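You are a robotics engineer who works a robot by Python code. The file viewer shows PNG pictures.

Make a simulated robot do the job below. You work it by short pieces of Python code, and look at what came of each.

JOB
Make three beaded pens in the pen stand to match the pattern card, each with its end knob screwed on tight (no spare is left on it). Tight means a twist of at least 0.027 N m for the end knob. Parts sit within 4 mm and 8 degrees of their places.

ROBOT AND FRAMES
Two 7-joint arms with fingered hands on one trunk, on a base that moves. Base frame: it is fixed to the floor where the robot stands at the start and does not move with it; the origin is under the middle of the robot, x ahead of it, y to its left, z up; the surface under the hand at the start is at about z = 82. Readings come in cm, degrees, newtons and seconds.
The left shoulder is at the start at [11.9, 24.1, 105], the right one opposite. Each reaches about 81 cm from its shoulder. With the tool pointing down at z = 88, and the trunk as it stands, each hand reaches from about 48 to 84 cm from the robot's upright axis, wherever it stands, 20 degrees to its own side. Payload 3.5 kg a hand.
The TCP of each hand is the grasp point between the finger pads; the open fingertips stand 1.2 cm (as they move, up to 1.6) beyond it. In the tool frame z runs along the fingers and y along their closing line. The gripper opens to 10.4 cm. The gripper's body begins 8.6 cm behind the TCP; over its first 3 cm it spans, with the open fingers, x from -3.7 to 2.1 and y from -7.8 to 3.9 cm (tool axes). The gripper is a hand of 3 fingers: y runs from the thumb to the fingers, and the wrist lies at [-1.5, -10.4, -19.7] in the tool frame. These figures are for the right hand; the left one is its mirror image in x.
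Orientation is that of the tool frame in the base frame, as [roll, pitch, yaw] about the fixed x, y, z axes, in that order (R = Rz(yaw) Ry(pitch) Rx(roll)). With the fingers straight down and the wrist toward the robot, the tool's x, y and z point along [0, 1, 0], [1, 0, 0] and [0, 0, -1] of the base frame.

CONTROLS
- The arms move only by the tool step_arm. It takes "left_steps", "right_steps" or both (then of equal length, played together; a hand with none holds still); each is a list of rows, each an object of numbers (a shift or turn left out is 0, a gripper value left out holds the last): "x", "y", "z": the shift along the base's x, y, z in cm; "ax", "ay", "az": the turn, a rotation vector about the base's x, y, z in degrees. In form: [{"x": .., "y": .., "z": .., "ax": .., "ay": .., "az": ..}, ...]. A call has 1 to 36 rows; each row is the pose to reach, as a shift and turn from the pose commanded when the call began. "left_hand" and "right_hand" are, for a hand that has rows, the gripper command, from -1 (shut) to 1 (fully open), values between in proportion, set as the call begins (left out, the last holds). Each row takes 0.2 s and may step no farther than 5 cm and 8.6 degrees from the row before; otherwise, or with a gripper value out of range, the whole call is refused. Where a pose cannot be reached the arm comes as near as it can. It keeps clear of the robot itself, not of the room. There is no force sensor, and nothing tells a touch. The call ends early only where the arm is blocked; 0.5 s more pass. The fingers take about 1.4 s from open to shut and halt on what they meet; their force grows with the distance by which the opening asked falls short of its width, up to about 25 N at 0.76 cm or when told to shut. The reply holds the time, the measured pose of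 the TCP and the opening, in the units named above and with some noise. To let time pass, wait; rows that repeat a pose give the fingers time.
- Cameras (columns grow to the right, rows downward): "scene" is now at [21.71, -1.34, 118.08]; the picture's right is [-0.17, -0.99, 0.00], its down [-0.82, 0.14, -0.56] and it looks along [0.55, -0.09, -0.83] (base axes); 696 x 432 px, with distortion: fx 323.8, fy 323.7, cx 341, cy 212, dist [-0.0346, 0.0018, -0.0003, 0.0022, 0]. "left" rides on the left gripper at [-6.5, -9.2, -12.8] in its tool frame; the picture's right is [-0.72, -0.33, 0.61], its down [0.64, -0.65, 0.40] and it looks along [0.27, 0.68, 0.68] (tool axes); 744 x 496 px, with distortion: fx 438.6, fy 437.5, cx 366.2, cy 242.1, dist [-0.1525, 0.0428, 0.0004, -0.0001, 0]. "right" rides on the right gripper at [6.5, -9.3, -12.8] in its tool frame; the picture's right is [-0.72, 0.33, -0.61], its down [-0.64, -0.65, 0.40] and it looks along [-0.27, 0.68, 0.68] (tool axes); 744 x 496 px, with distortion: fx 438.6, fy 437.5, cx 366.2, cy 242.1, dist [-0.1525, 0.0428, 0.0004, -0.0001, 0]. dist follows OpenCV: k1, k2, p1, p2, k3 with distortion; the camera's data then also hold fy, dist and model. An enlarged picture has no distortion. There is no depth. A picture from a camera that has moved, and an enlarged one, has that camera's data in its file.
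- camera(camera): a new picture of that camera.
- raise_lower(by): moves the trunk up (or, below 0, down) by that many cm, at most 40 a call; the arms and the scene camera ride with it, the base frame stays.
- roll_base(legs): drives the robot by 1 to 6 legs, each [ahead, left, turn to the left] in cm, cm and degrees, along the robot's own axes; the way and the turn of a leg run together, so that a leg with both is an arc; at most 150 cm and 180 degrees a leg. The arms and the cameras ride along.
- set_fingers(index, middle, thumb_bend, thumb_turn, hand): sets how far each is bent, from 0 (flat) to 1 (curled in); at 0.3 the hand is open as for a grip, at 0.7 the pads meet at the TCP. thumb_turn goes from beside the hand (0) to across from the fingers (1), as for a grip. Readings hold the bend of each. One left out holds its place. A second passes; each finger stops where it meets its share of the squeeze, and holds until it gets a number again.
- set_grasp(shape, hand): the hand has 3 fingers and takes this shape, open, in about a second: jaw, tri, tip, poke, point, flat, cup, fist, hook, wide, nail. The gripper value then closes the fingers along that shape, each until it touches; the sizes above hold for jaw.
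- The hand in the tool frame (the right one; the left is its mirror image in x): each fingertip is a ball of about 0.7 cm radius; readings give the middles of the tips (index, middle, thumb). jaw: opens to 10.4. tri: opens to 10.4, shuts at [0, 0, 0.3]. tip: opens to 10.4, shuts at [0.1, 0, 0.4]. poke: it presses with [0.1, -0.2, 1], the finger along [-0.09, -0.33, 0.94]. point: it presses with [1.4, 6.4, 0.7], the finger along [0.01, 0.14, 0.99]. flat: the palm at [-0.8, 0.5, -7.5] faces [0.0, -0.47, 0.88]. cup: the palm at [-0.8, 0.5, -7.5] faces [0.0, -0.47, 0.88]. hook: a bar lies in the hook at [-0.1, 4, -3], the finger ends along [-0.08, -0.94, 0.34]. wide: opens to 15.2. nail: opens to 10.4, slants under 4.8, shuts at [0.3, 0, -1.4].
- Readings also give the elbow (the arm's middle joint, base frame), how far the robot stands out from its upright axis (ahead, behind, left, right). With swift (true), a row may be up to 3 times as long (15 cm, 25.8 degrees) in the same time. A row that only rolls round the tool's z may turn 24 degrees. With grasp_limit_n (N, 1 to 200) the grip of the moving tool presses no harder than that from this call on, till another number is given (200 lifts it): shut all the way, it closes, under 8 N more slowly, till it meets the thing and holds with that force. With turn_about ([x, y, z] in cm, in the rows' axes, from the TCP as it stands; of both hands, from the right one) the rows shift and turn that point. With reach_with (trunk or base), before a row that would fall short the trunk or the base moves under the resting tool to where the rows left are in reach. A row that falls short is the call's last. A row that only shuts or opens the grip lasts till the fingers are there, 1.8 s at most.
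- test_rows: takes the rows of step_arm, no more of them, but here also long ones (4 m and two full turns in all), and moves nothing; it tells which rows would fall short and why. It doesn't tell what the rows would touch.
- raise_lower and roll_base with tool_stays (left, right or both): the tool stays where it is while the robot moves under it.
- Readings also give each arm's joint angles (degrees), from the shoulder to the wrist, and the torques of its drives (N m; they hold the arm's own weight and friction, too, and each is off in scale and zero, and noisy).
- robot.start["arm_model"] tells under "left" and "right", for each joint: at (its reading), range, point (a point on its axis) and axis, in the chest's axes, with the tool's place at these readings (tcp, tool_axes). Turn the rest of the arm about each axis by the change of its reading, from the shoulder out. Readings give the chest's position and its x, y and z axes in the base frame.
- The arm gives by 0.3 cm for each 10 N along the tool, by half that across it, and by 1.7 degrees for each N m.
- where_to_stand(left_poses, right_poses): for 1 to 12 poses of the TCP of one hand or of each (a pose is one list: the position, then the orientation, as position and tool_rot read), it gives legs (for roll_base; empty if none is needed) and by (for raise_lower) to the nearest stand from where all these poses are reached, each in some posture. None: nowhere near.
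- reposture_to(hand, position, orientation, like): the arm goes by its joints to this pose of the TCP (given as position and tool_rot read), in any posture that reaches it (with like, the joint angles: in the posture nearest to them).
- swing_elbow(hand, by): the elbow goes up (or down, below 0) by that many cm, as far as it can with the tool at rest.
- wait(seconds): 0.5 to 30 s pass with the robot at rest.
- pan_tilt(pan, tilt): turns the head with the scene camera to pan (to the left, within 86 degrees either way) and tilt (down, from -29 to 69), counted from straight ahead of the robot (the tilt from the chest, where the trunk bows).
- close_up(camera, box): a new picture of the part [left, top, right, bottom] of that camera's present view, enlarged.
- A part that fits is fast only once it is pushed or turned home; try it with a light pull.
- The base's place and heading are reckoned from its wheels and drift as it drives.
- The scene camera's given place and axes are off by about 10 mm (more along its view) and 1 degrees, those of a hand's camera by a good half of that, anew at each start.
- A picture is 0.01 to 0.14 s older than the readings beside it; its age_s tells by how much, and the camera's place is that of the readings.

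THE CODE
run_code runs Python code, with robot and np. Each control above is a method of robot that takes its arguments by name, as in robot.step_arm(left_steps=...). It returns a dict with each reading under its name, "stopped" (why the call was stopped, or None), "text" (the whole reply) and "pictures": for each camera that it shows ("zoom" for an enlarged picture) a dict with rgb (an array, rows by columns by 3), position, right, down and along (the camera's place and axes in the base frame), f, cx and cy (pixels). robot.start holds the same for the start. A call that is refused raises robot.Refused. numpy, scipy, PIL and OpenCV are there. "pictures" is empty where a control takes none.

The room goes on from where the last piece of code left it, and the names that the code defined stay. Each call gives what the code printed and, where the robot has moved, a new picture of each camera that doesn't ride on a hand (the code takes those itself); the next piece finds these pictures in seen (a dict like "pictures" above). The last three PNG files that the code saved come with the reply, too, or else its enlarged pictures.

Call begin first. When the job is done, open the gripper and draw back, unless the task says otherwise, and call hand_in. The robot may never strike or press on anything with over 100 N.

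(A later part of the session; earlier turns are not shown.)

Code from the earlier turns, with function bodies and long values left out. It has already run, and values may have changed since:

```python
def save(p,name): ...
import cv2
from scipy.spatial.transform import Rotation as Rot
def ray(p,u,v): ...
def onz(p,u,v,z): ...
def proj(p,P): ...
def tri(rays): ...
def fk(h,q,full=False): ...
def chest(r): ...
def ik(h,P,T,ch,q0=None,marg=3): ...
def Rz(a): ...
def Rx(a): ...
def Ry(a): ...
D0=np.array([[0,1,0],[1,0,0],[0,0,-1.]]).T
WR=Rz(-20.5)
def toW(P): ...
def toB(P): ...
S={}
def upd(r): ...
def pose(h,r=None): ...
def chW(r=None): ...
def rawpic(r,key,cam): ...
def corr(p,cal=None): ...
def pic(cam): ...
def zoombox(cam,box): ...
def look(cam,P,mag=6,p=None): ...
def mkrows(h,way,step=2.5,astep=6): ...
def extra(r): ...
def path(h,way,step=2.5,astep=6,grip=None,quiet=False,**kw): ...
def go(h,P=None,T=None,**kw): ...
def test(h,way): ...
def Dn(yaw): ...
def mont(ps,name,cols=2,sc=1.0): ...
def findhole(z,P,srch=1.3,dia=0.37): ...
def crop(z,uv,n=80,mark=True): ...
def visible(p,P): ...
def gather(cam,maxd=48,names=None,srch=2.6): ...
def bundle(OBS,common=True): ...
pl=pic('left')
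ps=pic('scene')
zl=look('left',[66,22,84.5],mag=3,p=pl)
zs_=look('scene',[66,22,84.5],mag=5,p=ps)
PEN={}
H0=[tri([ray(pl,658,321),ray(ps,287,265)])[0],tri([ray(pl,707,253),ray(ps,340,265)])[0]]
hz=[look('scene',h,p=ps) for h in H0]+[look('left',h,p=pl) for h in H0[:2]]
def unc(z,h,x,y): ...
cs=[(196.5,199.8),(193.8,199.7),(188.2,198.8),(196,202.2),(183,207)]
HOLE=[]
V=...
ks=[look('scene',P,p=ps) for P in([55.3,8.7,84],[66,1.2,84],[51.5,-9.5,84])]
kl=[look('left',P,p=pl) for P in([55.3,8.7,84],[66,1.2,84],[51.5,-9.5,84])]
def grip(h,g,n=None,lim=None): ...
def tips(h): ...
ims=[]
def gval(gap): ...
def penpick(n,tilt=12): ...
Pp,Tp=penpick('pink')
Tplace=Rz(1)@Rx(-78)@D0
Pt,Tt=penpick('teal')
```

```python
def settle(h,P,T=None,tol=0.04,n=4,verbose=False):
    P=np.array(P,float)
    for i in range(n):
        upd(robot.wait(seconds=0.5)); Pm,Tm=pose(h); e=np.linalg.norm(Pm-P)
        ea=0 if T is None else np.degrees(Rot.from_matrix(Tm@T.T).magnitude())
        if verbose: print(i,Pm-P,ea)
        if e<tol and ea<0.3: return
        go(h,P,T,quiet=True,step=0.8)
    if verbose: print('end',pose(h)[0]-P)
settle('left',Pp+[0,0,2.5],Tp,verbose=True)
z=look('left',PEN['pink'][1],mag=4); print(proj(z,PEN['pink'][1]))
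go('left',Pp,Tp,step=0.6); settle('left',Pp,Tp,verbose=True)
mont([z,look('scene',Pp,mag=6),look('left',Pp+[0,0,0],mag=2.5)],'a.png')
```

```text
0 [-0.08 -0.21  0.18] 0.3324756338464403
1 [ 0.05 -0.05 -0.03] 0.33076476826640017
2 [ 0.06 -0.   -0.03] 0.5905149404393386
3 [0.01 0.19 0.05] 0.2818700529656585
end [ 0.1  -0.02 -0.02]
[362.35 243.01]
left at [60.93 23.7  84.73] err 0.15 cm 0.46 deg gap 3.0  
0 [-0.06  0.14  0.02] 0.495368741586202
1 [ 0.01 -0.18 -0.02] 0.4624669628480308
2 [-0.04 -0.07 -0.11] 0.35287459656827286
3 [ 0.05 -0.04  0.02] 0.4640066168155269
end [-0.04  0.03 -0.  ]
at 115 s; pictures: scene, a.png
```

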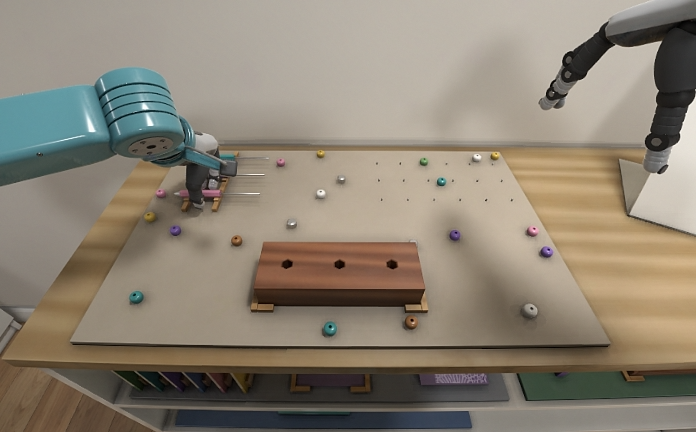

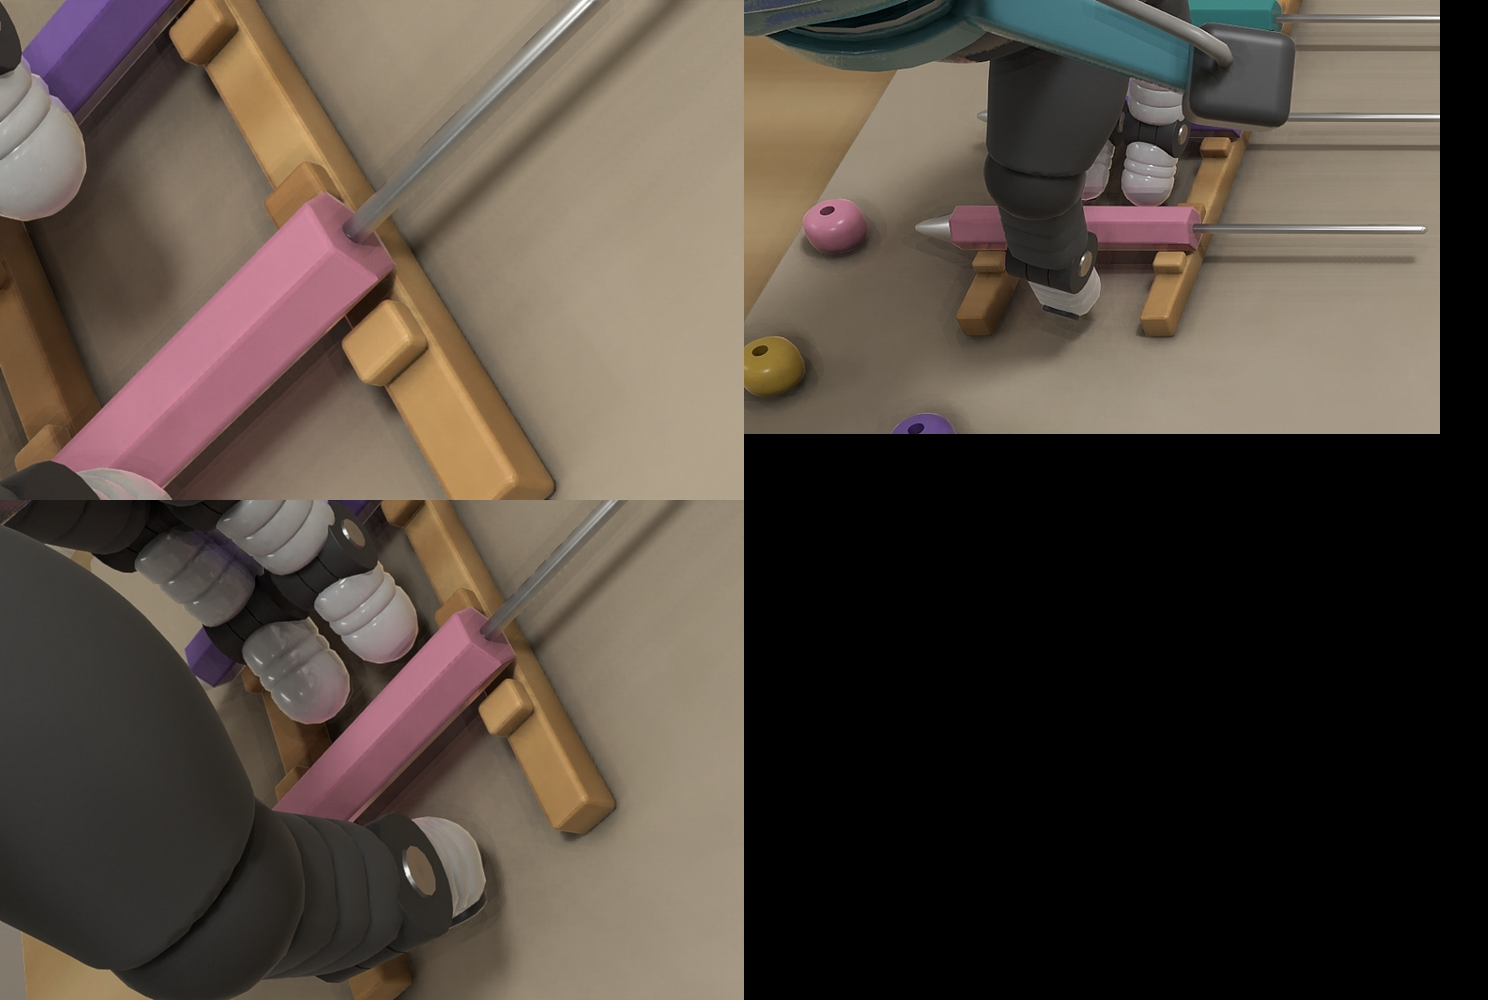

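```python
grip('left',-1,lim=7); upd(robot.wait(seconds=0.6)); print(S['left_finger_gap'],S['left_fingertips'],pose('left')[0])
z1=look('left',Pp,mag=2.5)
go('left',pose('left')[0]+[0,0,3],step=0.6); print(S['left_finger_gap'],S['left_fingertips'])
mont([z1,look('left',pose('left')[0],mag=2.5),look('scene',pose('left')[0]+[0,-1,0],mag=5),pic('left')],'a.png')
```

```text
0.81 [[-0.82, 1.13, 0.46], [0.86, 1.13, 0.44], [0.03, -1.13, 0.32]] [60.97 23.6  84.87]
left at [61.1  23.66 87.79] err 0.17 cm 0.10 deg gap 0.81  
0.81 [[-0.82, 1.13, 0.46], [0.9, 0.97, 0.46], [0.03, -1.13, 0.32]]
at 119 s; pictures: scene, a.png
```

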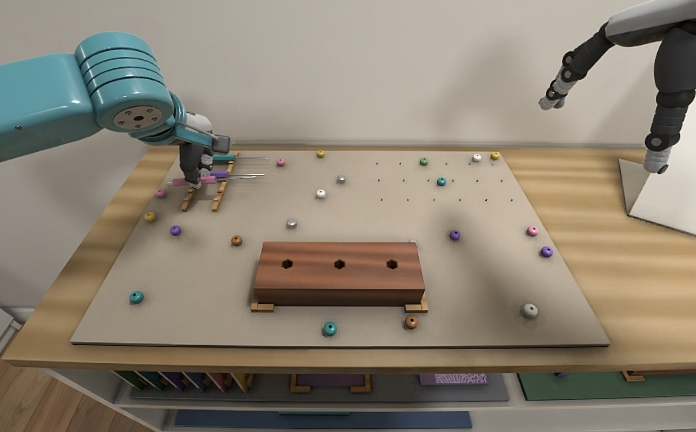

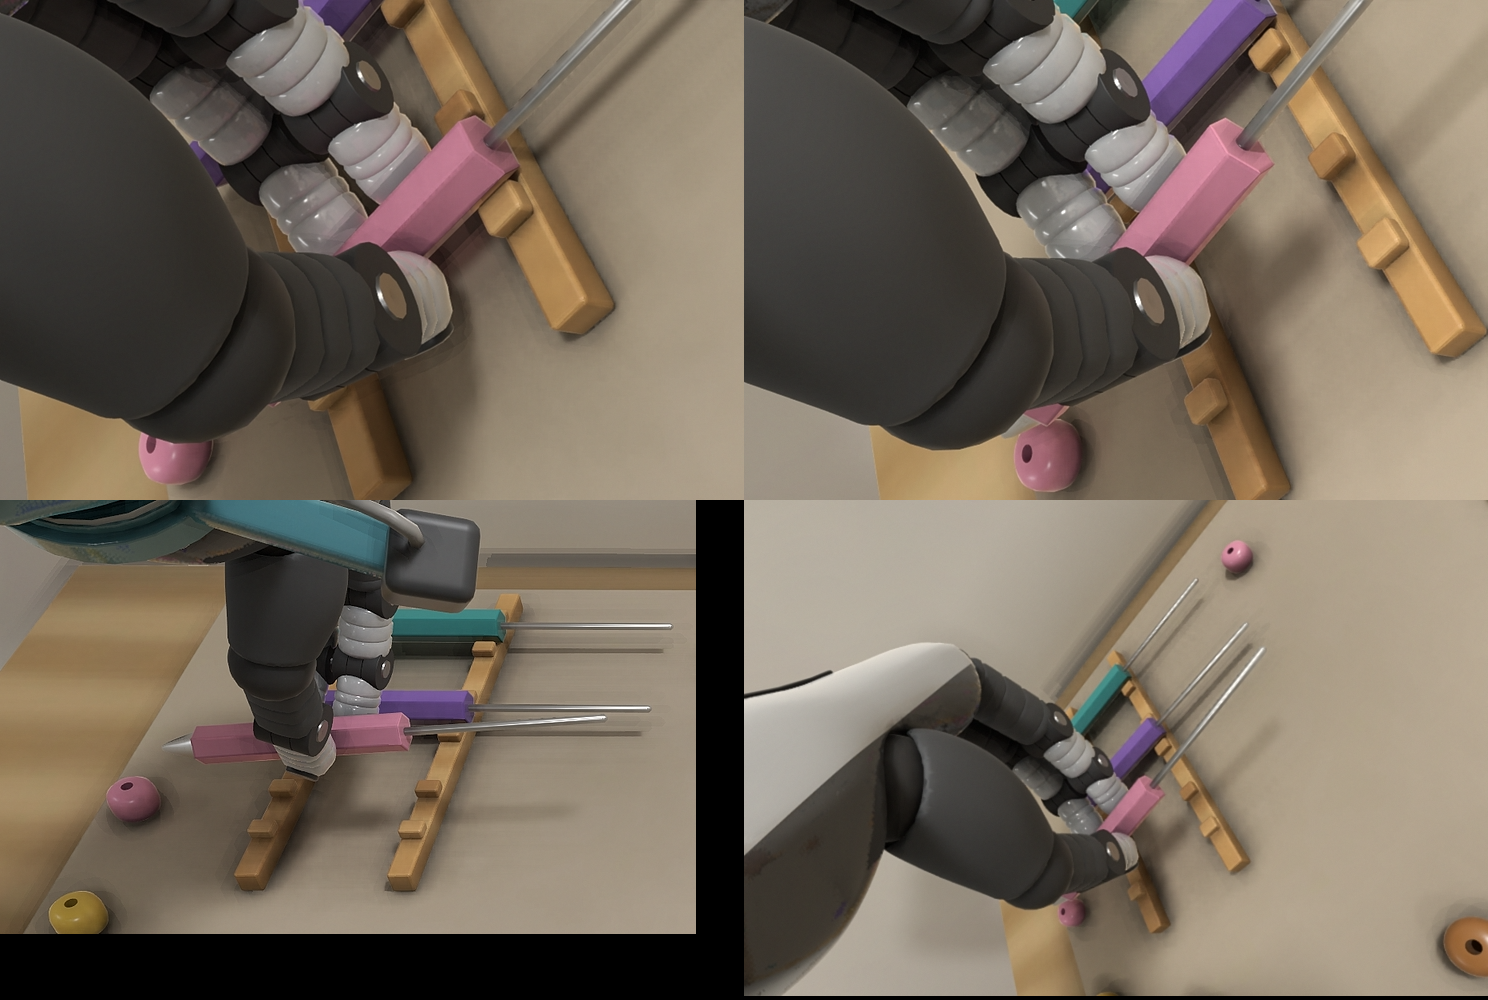

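```python
P,T=pose('left')
go('left',P+[-3,-2,13],step=2.5)
go('left',HOLE[2]+[3,10,14],Tplace,step=2.5,astep=6)
print(S['left_joint angles'],toW(S['left_elbow']),S['left_finger_gap'],S['left_fingertips'])
go('left',HOLE[2]+[0,0,9],Tplace,step=2)
print(S['left_joint angles'],toW(S['left_elbow']),S['left_finger_gap'],S['left_fingertips'])
mont([pic('left'),pic('right')],'a.png')
```

```text
left at [ 57.91  21.6  100.71] err 0.22 cm 0.10 deg gap 0.86  
left at [ 48.66   4.49 100.93] err 0.07 cm 0.44 deg gap 0.87  
[71.5, 59.4, -57.6, 137.2, 37.0, -30.6, 124.9] [26.53 49.04 97.21] 0.87 [[-0.81, 1.01, 0.25], [0.9, 0.97, 0.46], [0.03, -1.13, 0.32]]
left at [45.95 -5.54 95.87] err 0.24 cm 0.37 deg gap 0.73  
[61.9, 35.6, -62.2, 136.7, 13.9, -48.1, 128.5] [31.11 39.81 88.89] 0.73 [[-0.82, 1.14, 0.38], [0.83, 1.04, 0.4], [0.03, -1.13, 0.32]]
at 126 s; pictures: scene, a.png
```

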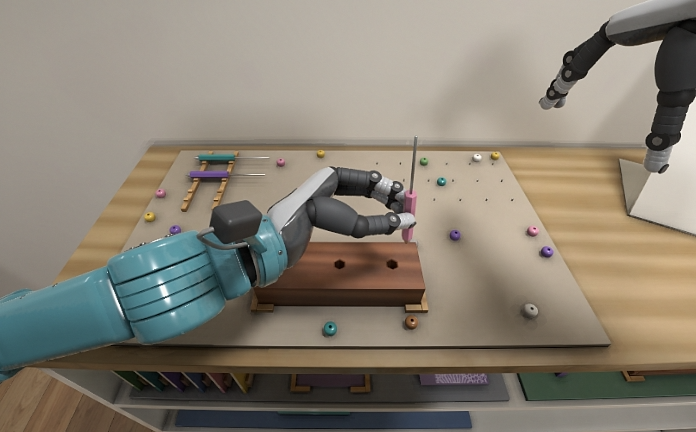

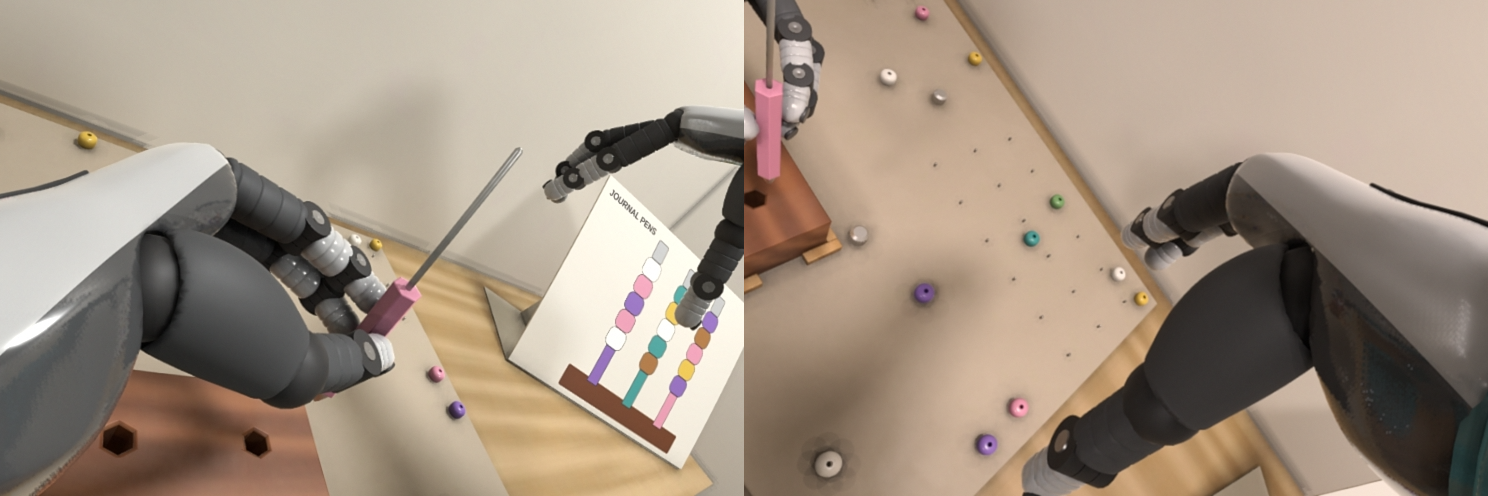

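```python
r=upd(robot.swing_elbow(hand='left',by=10)); print(toW(S['left_elbow']),S['left_joint angles'],pose('left')[0],extra(r))
def camtool(h):
    p=pic(h); P,T=pose(h)
    return T.T@(p['position']-P), T.T@np.stack([p['right'],p['down'],p['along']],1)
CT={h:camtool(h) for h in('left','right')}; print(CT)
def viewpose(h,target,campos,Tnom,px=(190,240)):
    c,M=CT[h]; u,v=px
    if h=='left': u=732-u
    d=M@np.array([(u-366)/438.,(v-242)/438.,1]); d/=np.linalg.norm(d)
    w=np.array(target,float)-campos; w/=np.linalg.norm(w); a=Tnom@d
    ax=np.cross(a,w); R=Rot.from_rotvec(ax/np.linalg.norm(ax)*np.arccos(a@w)).as_matrix()
    T=R@Tnom
    return np.array(campos)-T@c,T
Pv,Tv=viewpose('right',HOLE[2]+[0,0,6],np.array([47,-31,102.]),Rx(25)@Dn(70))
print(Pv,Tv,'wrist',Pv+Tv@[-1.5,-10.4,-19.7])
print(test('right',[(Pv,Tv)]))
```

```text
[35.07 41.95 98.71] [88.9, 41.0, -90.2, 136.6, -1.4, -45.4, 160.7] [45.97 -5.52 95.92] []
{'left': (array([ -7.05,  -9.84, -13.09]), array([[-0.72,  0.64,  0.27],
       [-0.32, -0.66,  0.68],
       [ 0.61,  0.41,  0.68]])), 'right': (array([  6.69,  -9.34, -13.67]), array([[-0.72, -0.64, -0.26],
       [ 0.33, -0.65,  0.68],
       [-0.61,  0.41,  0.68]]))}
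[ 53.46 -15.72  95.39] [[-0.96  0.24 -0.16]
 [ 0.08  0.77  0.63]
 [ 0.27  0.59 -0.76]] wrist [ 55.56 -36.33 103.72]
every row is in reach
right fingertips at the last pose, as now bent (base frame): [[47.5, -20.5, 98.9], [49.0, -21.1, 98.4], [42.3, -28.2, 91.8]]
at 127 s; pictures: scene
```

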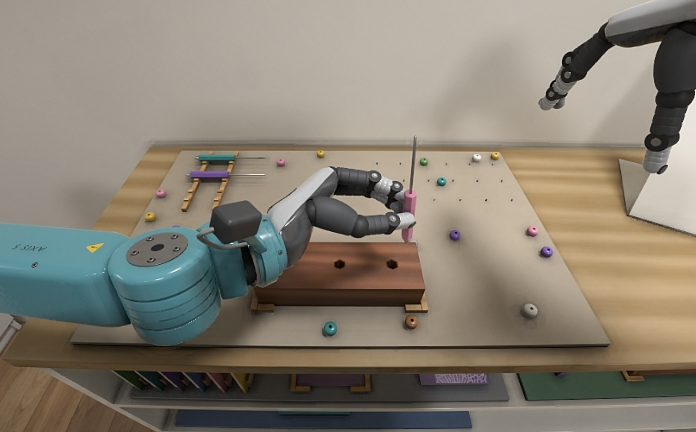

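```python
upd(robot.set_grasp(shape='tri',hand='right')); grip('right',gval(2.6))
go('right',Pv,Tv,step=2.5); upd(robot.wait(seconds=0.5)); print(toW(S['right_elbow']))
P,T=pose('left')
za=look('scene',P+[0,0,2.5],mag=3); zb=look('right',P+[0,0,2],mag=1.6); zc=look('left',P+[0,0,5],mag=2.2)
save(za,'a.png');save(zb,'b.png');save(zc,'c.png')
```

```text
right at [ 53.37 -15.73  95.42] err 0.10 cm 0.22 deg gap 2.67  
[ 29.87 -47.28 100.3 ]
at 133 s; pictures: scene, a.png, b.png, c.png
```

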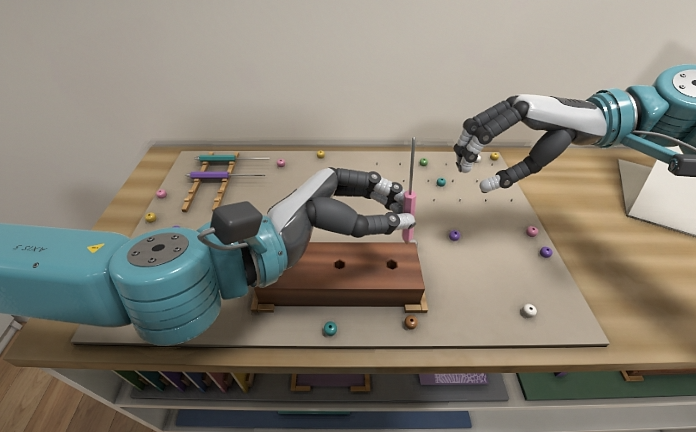

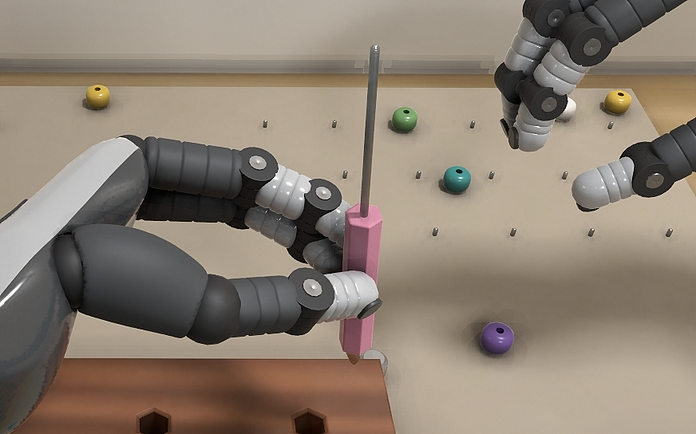

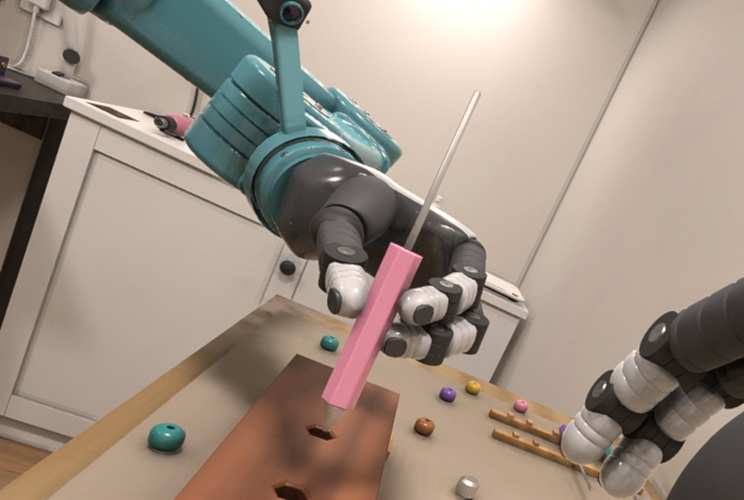

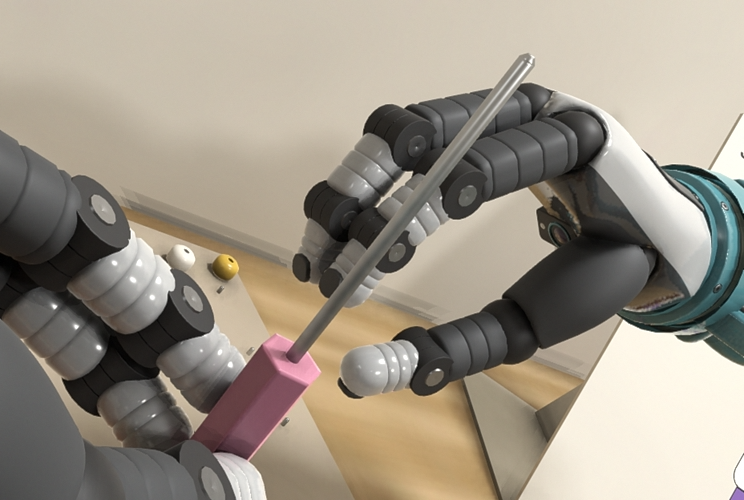

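```python
A,e=tri([ray(za,375,46),ray(zb,477,91),ray(zc,530,56)]); print(A,np.array(e))
Bb,e=tri([ray(za,364,214),ray(zb,408,248),ray(zc,293,358)]); print(Bb,np.array(e))
C,e=tri([ray(za,354,364),ray(zb,328,427)]); print(C,np.array(e))
ax=(A-C)/np.linalg.norm(A-C); print(ax,np.linalg.norm(A-C))
z=look('left',Bb,mag=6); z2=look('scene',Bb,mag=6); mont([z,z2],'a.png')
def onplane(p,u,v,P,n):
    o,d=ray(p,u,v); return o+d*((P-o)@n)/(d@n)
V=np.array([onplane(zc,*v,Bb,ax) for v in [(277,333),(304,346),(321,373),(308,385),(280,372),(263,347)]]);V-=V.mean(0)
print(np.linalg.norm(V,axis=1),np.degrees(np.arctan2(V[:,1],V[:,0])))
```

```text
[ 45.88  -5.35 105.03] [0.05 0.04 0.06]
[45.86 -6.   98.61] [0.06 0.09 0.14]
[45.85 -6.8  91.  ] [0.1 0.1]
[0.   0.1  0.99] 14.108983127211538
[0.65 0.65 0.61 0.61 0.62 0.62] [   4.57  -49.   -112.65 -174.32  130.31   73.55]
at 133 s; pictures: a.png
```

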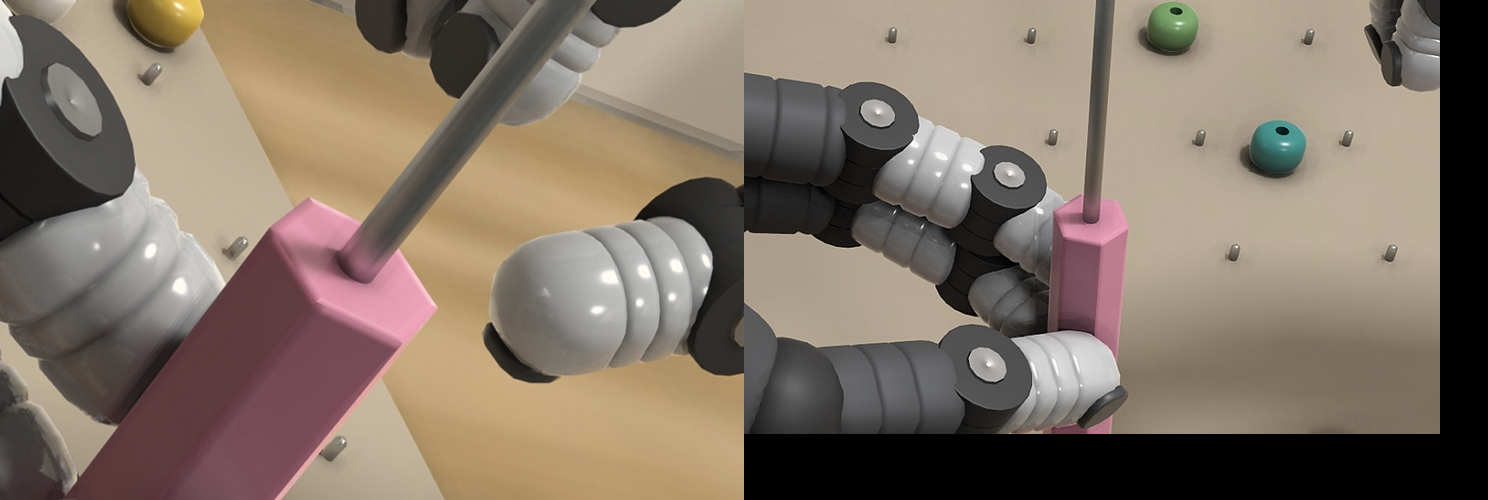

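```python
def hexang(z,uvs,Bb,ax):
    V=np.array([onplane(z,*v,Bb,ax) for v in uvs]); 
    Rl=Rot.align_vectors([[0,0,1]],[ax])[0].as_matrix(); V=(V-V.mean(0))@Rl.T
    an=[];w=[]
    for i in range(len(V)):
        for j in range(i):
            d=V[i]-V[j]; L=np.linalg.norm(d); a=np.degrees(np.arctan2(d[1],d[0]))
            if 0.9<L/0.63/1.732<1.08: a+=30
            an.append(a);w.append(L*L)
    m=np.sum(np.array(w)*np.exp(6j*np.radians(an)))
    return np.degrees(np.angle(m))/6,abs(m)/sum(w)
a1=hexang(z,[(310,197),(437,308),(401,345),(310,301),(272,232)],Bb,ax)
a2=hexang(z2,[(1089-744,196),(1118-744,203),(1128-744,227),(1101-744,246),(1063-744,239),(1054-744,213)],Bb,ax); print(a1,a2)
def penframe(A,C,ang):
    ax=(A-C)/np.linalg.norm(A-C); Rl=Rot.align_vectors([[0,0,1]],[ax])[0].as_matrix()
    F=Rl.T@Rz(ang); P,T=pose('left')
    return T.T@(C-P),T.T@F
def penpose(tip,ang=1.0):
    T=Rz(ang)@PF[1].T
    return np.array(tip)-T@PF[0],T
PF=penframe(A,C,(a1[0]+a2[0])/2)
Pg,Tg=penpose(HOLE[2]+[0,0,1.0]); print(Pg,Tg)
print(test('left',[(Pg,Tg),(Pg-[0,0,4],Tg)]))
go('left',Pg,Tg,step=1,astep=3); settle('left',Pg,Tg,n=2,verbose=True)
print(toW(S['left_elbow']),S['left_joint angles'])
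def overlay(z,Ps,col=(0,255,0)):
    im=z['rgb'].copy()
    for P in Ps:
        u,v=proj(z,P); cv2.drawMarker(im,(int(round(u)),int(round(v))),col,cv2.MARKER_CROSS,9,1)
    return im
def penpts():
    P,T=pose('left'); c=P+T@PF[0]; a=T@PF[1][:,2]; return [c,c+7.7*a,c+14.11*a]
za=look('scene',HOLE[2]+[0,0,1],mag=6); zb=look('right',HOLE[2]+[0,0,1],mag=6)
zc=look('scene',penpts()[2],mag=6); zd=look('right',penpts()[2],mag=6)
mont([overlay(q,penpts()+[HOLE[2]]) for q in(za,zb,zc,zd)],'a.png')
```

```text
(np.float64(7.307080903199139), np.float64(0.9860447507756421)) (np.float64(6.915368670998567), np.float64(0.8195966069797613))
[45.89 -4.79 92.92] [[ 0.03  1.   -0.08]
 [ 0.31 -0.09 -0.95]
 [-0.95  0.   -0.31]]
every row is in reach
left fingertips at the last pose, as now bent (base frame): [[42.4, -12.7, 89.7], [42.5, -12.2, 88.1], [40.5, -11.4, 89.0]]
left at [45.84 -4.88 93.07] err 0.18 cm 0.26 deg gap 0.56  
0 [-0.04 -0.08  0.13] 0.1438238002389875
1 [-0.   -0.04 -0.05] 0.1438238002389875
end [-0.   -0.04 -0.05]
[33.84 43.24 98.31] [88.0, 44.1, -90.2, 133.0, 7.3, -34.7, 148.0]
at 136 s; pictures: scene, a.png
```

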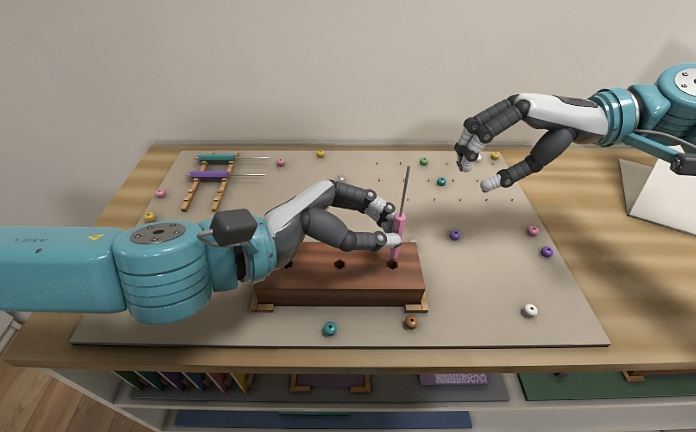

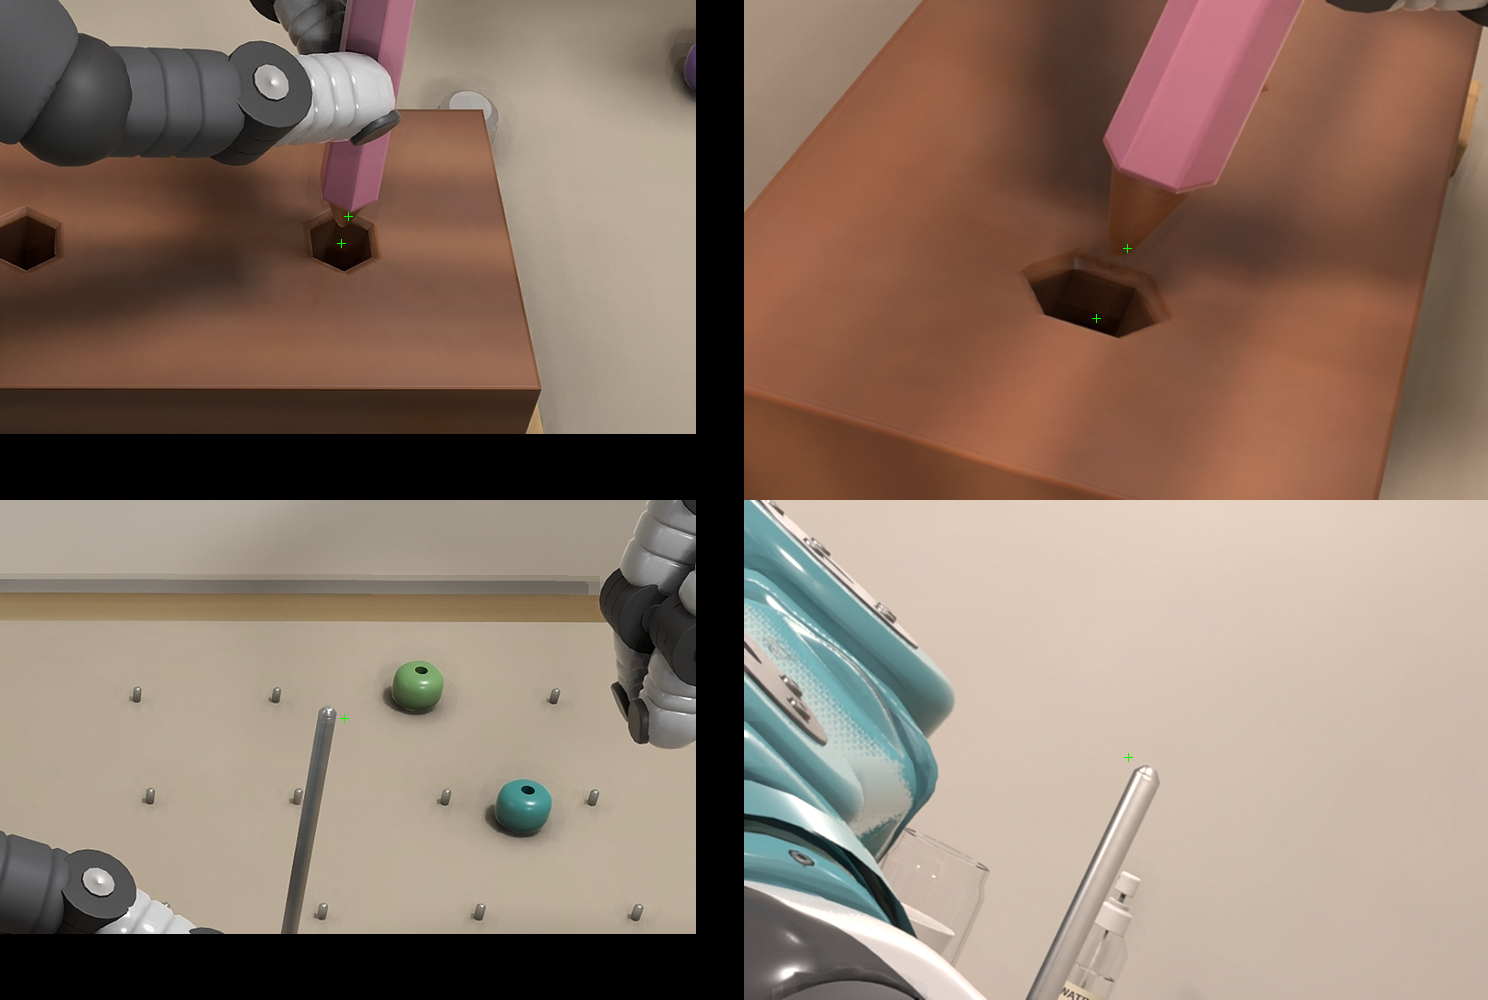

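```python
def tiehole(z,uv,P):
    q=dict(z); d=np.array(uv)-proj(z,P); q['cx']=z['cx']+d[0]; q['cy']=z['cy']+d[1]; return q,d
q,d=tiehole(zb,(351,299),HOLE[2]+[0,0,0.05]); print(d)
zd2=dict(zd); zd2['cx']+=d[0]; zd2['cy']+=d[1]
C,e=tri([ray(za,342,226),ray(q,375,254)]); print(C,np.array(e),C-HOLE[2])
A,e=tri([ray(zc,328,210),ray(zd2,404,268)]); print(A,np.array(e),A-HOLE[2])
PF=penframe(A,C,1.0)
Pg,Tg=penpose(HOLE[2]+[0,0,0.3]); go('left',Pg,Tg,step=0.5,astep=2)
Pg,Tg=penpose(HOLE[2]+[0,0,-0.6]); go('left',Pg,Tg,step=0.3,astep=2)
print(S['left_fingertips'])
za=look('scene',HOLE[2]+[0,0,1],mag=6); zb=look('right',HOLE[2]+[0,0,1],mag=6)
mont([overlay(q,penpts()+[HOLE[2]]) for q in(za,zb)],'a.png')
```

```text
[ -2.2  -14.88]
[45.73 -5.5  87.53] [0.02 0.02] [0.02 0.05 0.62]
[ 46.    -5.41 101.87] [0.02 0.02] [ 0.29  0.15 14.96]
left at [45.68 -4.89 92.53] err 0.10 cm 0.25 deg gap 0.61  
left at [45.88 -4.84 91.7 ] err 0.14 cm 0.25 deg gap 0.61  
[[-0.82, 1.14, 0.38], [0.83, 1.04, 0.4], [-0.03, -1.13, 0.22]]
at 138 s; pictures: scene, a.png
```

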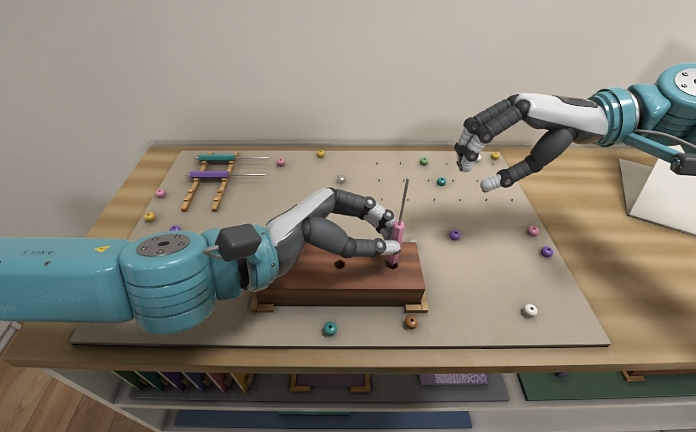

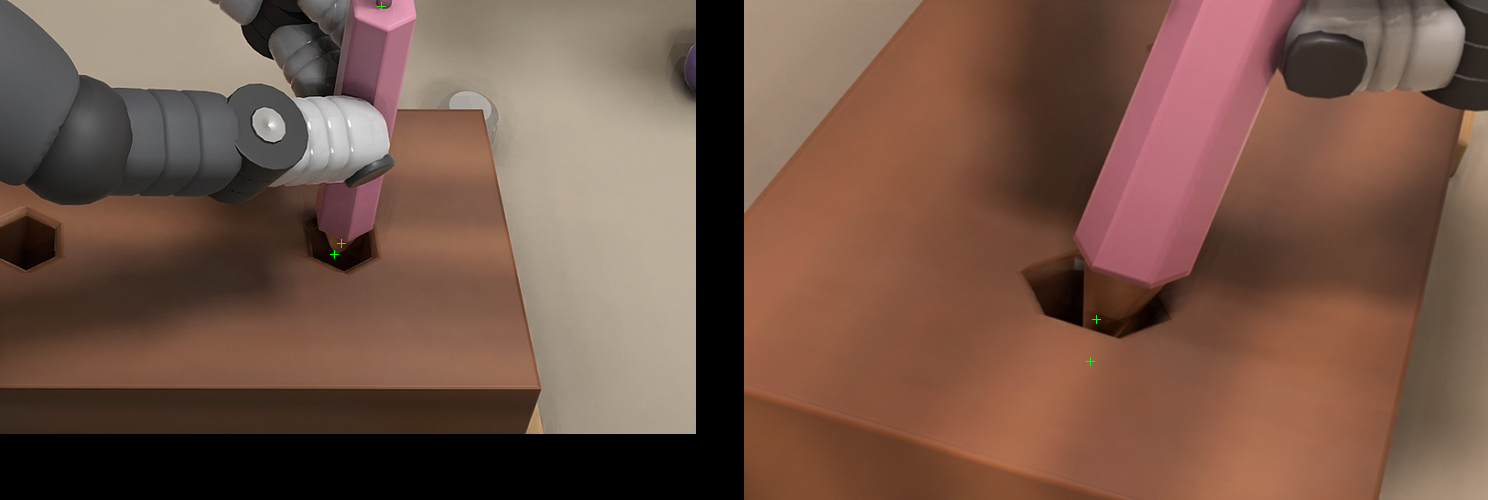

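```python
print(penpts()[0]-HOLE[2])
Pg,Tg=penpose(HOLE[2]+[-0.03,0,-0.8]); go('left',Pg,Tg,step=0.3,astep=2)
print(penpts()[0]-HOLE[2])
Pg,Tg=penpose(HOLE[2]+[0,0,-1.7]); go('left',Pg,None,step=0.2,astep=2)
print(penpts()[0]-HOLE[2],S['left_fingertips'])
za=look('scene',HOLE[2]+[0,0,1],mag=6); zb=look('right',HOLE[2]+[0,0,1],mag=6)
mont([overlay(q,penpts()+[HOLE[2]]) for q in(za,zb)],'a.png')
```

```text
[ 0.12  0.06 -0.56]
left at [45.6  -4.71 91.3 ] err 0.29 cm 0.23 deg gap 0.61  
[-0.16  0.19 -0.96]
left at [45.8  -5.1  90.78] err 0.29 cm 0.28 deg gap 0.61  
[ 0.02 -0.2  -1.48] [[-0.82, 1.14, 0.38], [0.79, 0.89, 0.36], [-0.14, -1.16, 0.29]]
at 140 s; pictures: scene, a.png
```

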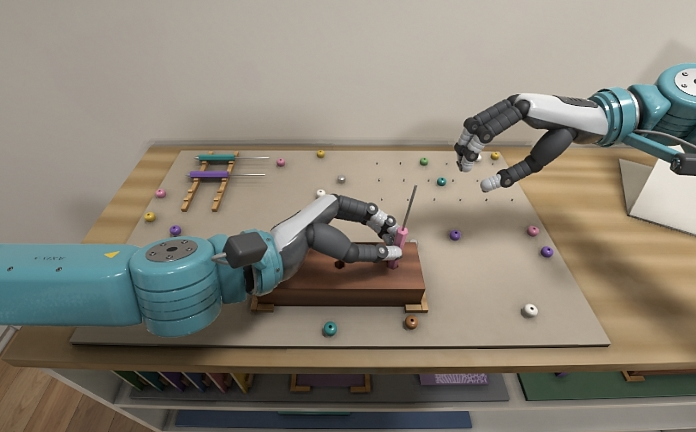

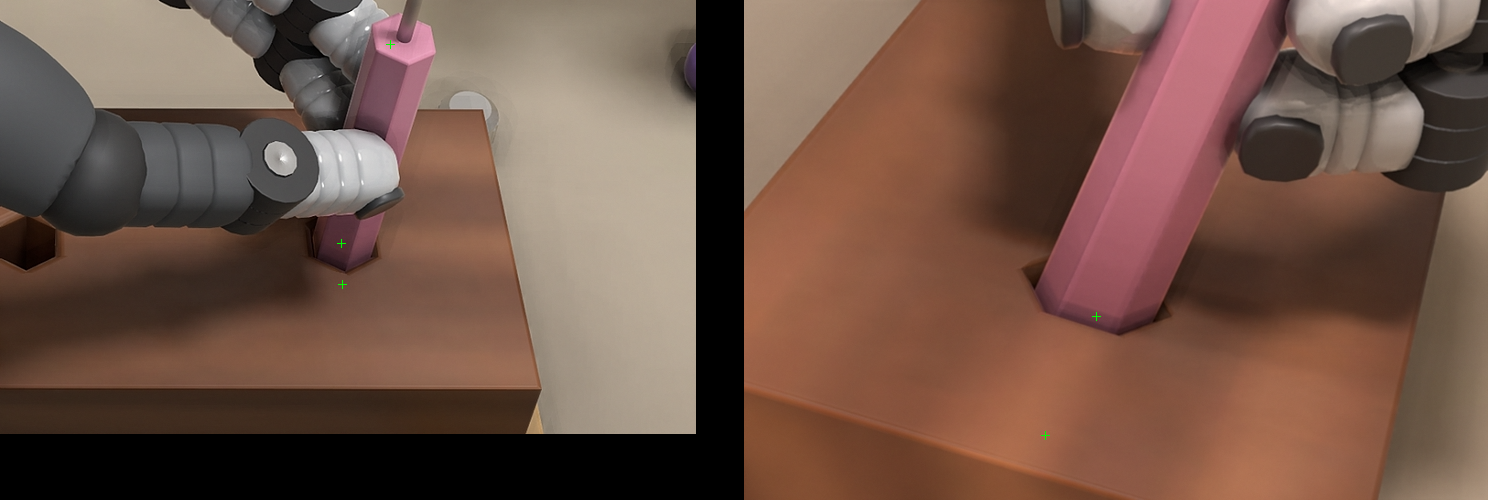

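```python
def shift(h,d,n=1,hold=0,rv=None,**kw):
    d=WR@np.array(d,float); a=WR@np.array(rv if rv is not None else [0,0,0],float)
    rows=[dict(x=d[0]*i/n,y=d[1]*i/n,z=d[2]*i/n,ax=a[0]*i/n,ay=a[1]*i/n,az=a[2]*i/n) for i in range(1,n+1)]
    rows=[{k:float(v) for k,v in r.items()} for r in rows]; rows+=[rows[-1]]*hold
    P0=pose(h)[0]; r=upd(robot.step_arm(**{h+'_steps':rows},**kw))
    if r['stopped'] or extra(r): print('!!',r['stopped'],extra(r))
    return pose(h)[0]-P0
print(shift('left',[0,0.3,0.03],3))
print(penpts()[0]-HOLE[2],S['left_fingertips'])
za=look('scene',HOLE[2]+[0,0,1],mag=6); zb=look('right',HOLE[2]+[0,0,1],mag=6)
zc=look('scene',penpts()[2],mag=6); zd=look('right',penpts()[2],mag=6)
mont([overlay(q,[HOLE[2]+[0,0,h] for h in(0,6.3,12.8)]) for q in(za,zb,zc,zd)],'a.png')
```

```text
[-0.    0.23 -0.01]
[ 0.02  0.04 -1.49] [[-0.82, 1.14, 0.38], [0.79, 0.89, 0.36], [-0.14, -1.16, 0.29]]
at 141 s; pictures: scene, a.png
```

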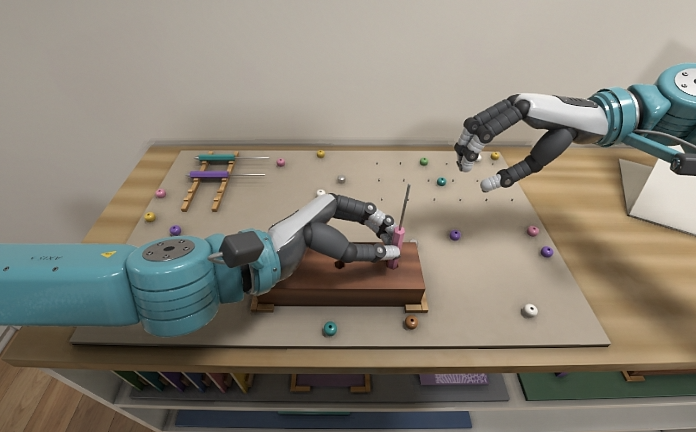

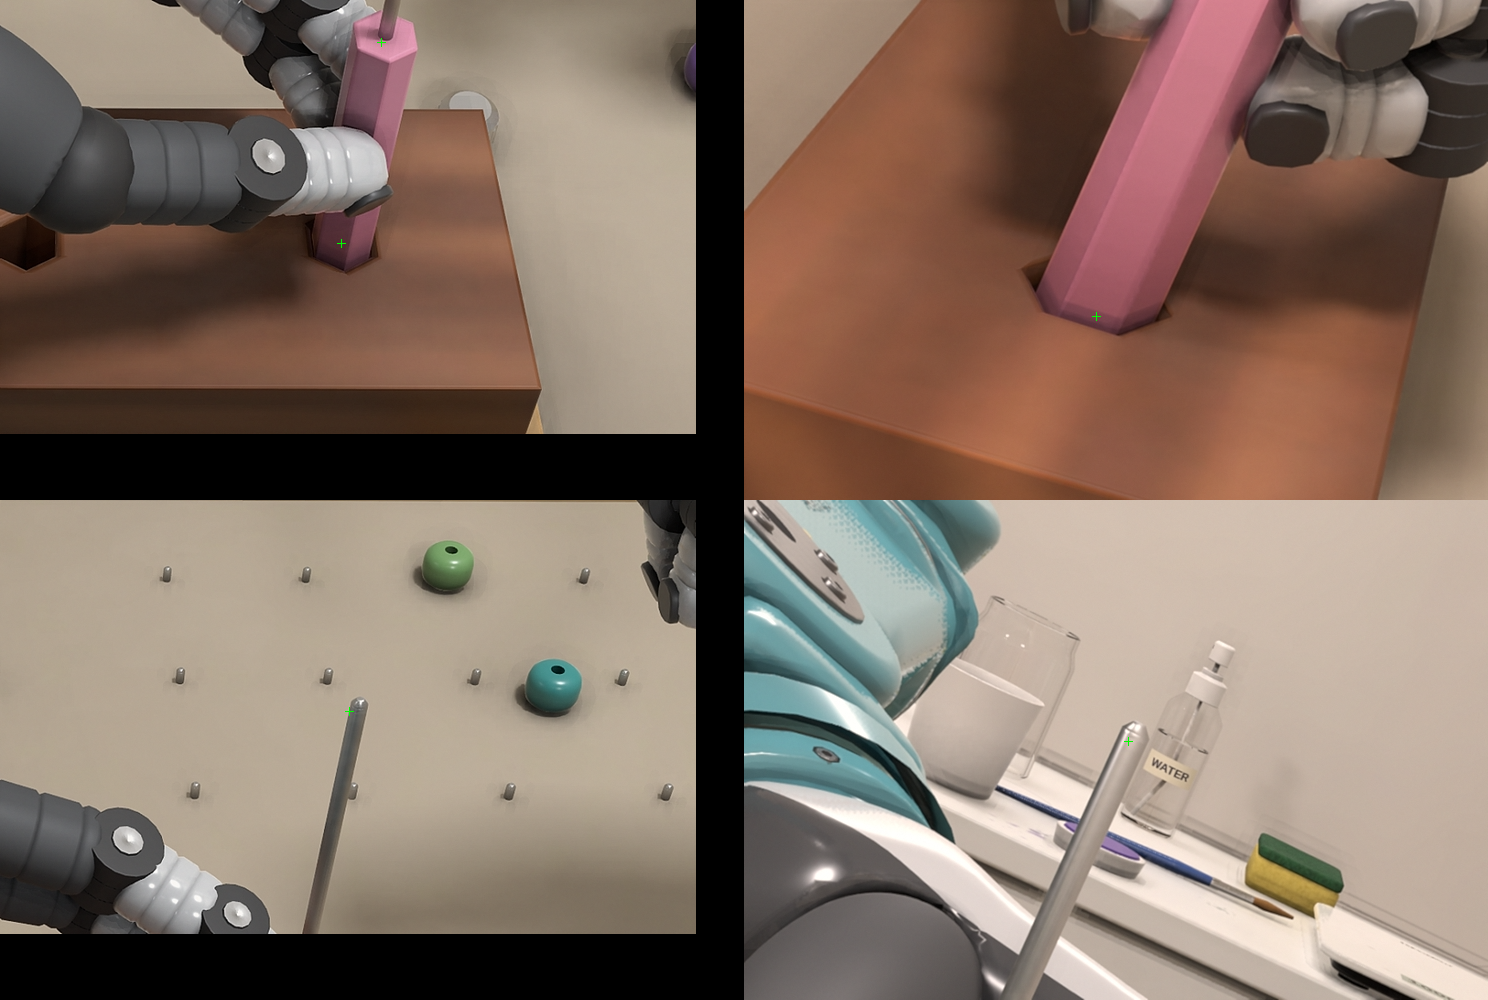

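```python
print(shift('left',[0,0.03,-1.4],7))
print(penpts()[0]-HOLE[2],S['left_fingertips'])
za=look('scene',HOLE[2]+[0,0,1],mag=6); zb=look('right',HOLE[2]+[0,0,2.5],mag=4)
mont([overlay(q,penpts()) for q in(za,zb)],'a.png')
```

```text
[ 0.1  0.2 -1.4]
[ 0.12  0.23 -2.89] [[-0.82, 1.14, 0.38], [0.79, 0.89, 0.36], [-0.14, -1.16, 0.29]]
at 143 s; pictures: scene, a.png
```

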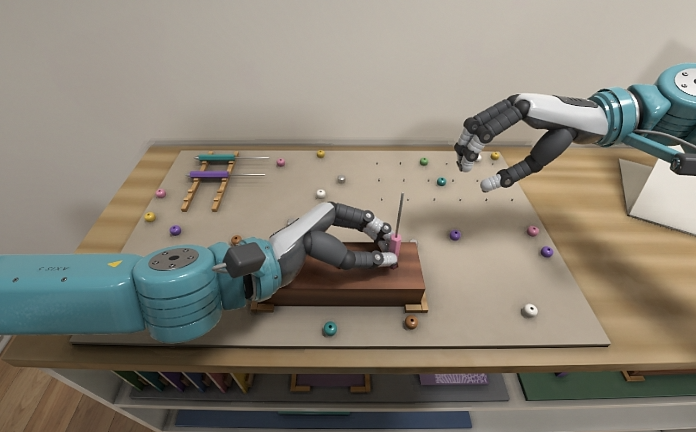

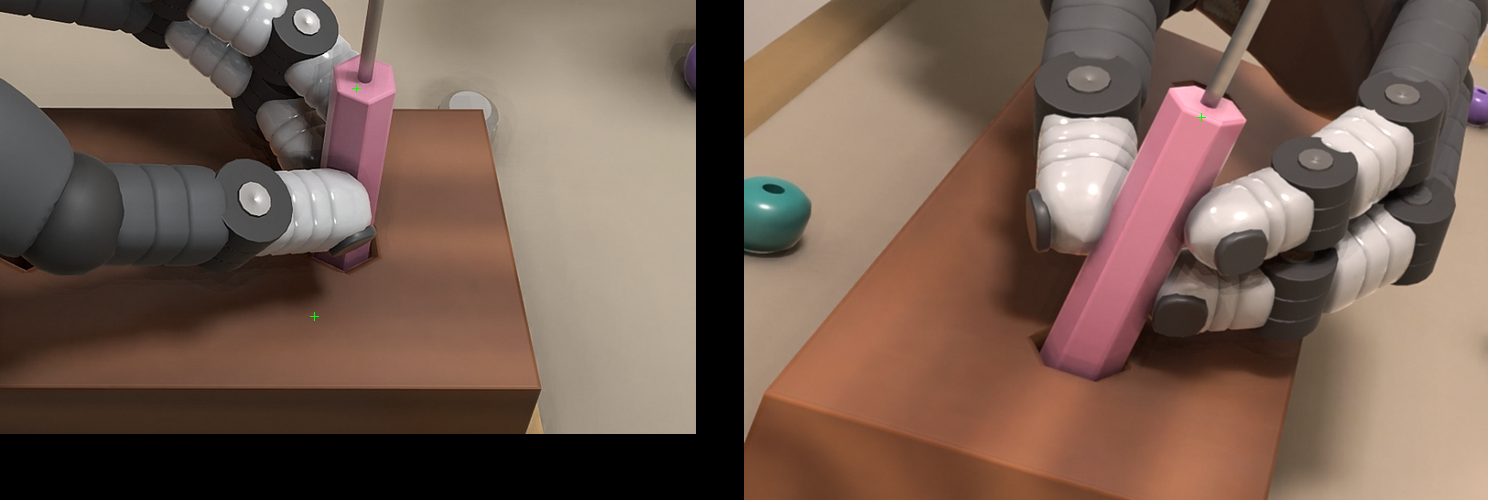

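```python
grip('left',gval(3.2),lim=200); upd(robot.wait(seconds=0.5))
P,T=pose('left')
path('left',[(P+[0,3.5,2],None),(P+[2,10,9],None)],step=1.5)
za=look('scene',HOLE[2]+[0,0,5],mag=4); zb=look('right',HOLE[2]+[0,0,5],mag=2)
mont([overlay(q,[HOLE[2]+[0,0,h] for h in(0,4,10.4)]) for q in(za,zb)],'a.png')
```

```text
left at [47.89  5.38 98.37] err 0.07 cm 0.00 deg gap 2.84
at 147 s; pictures: scene, a.png
```

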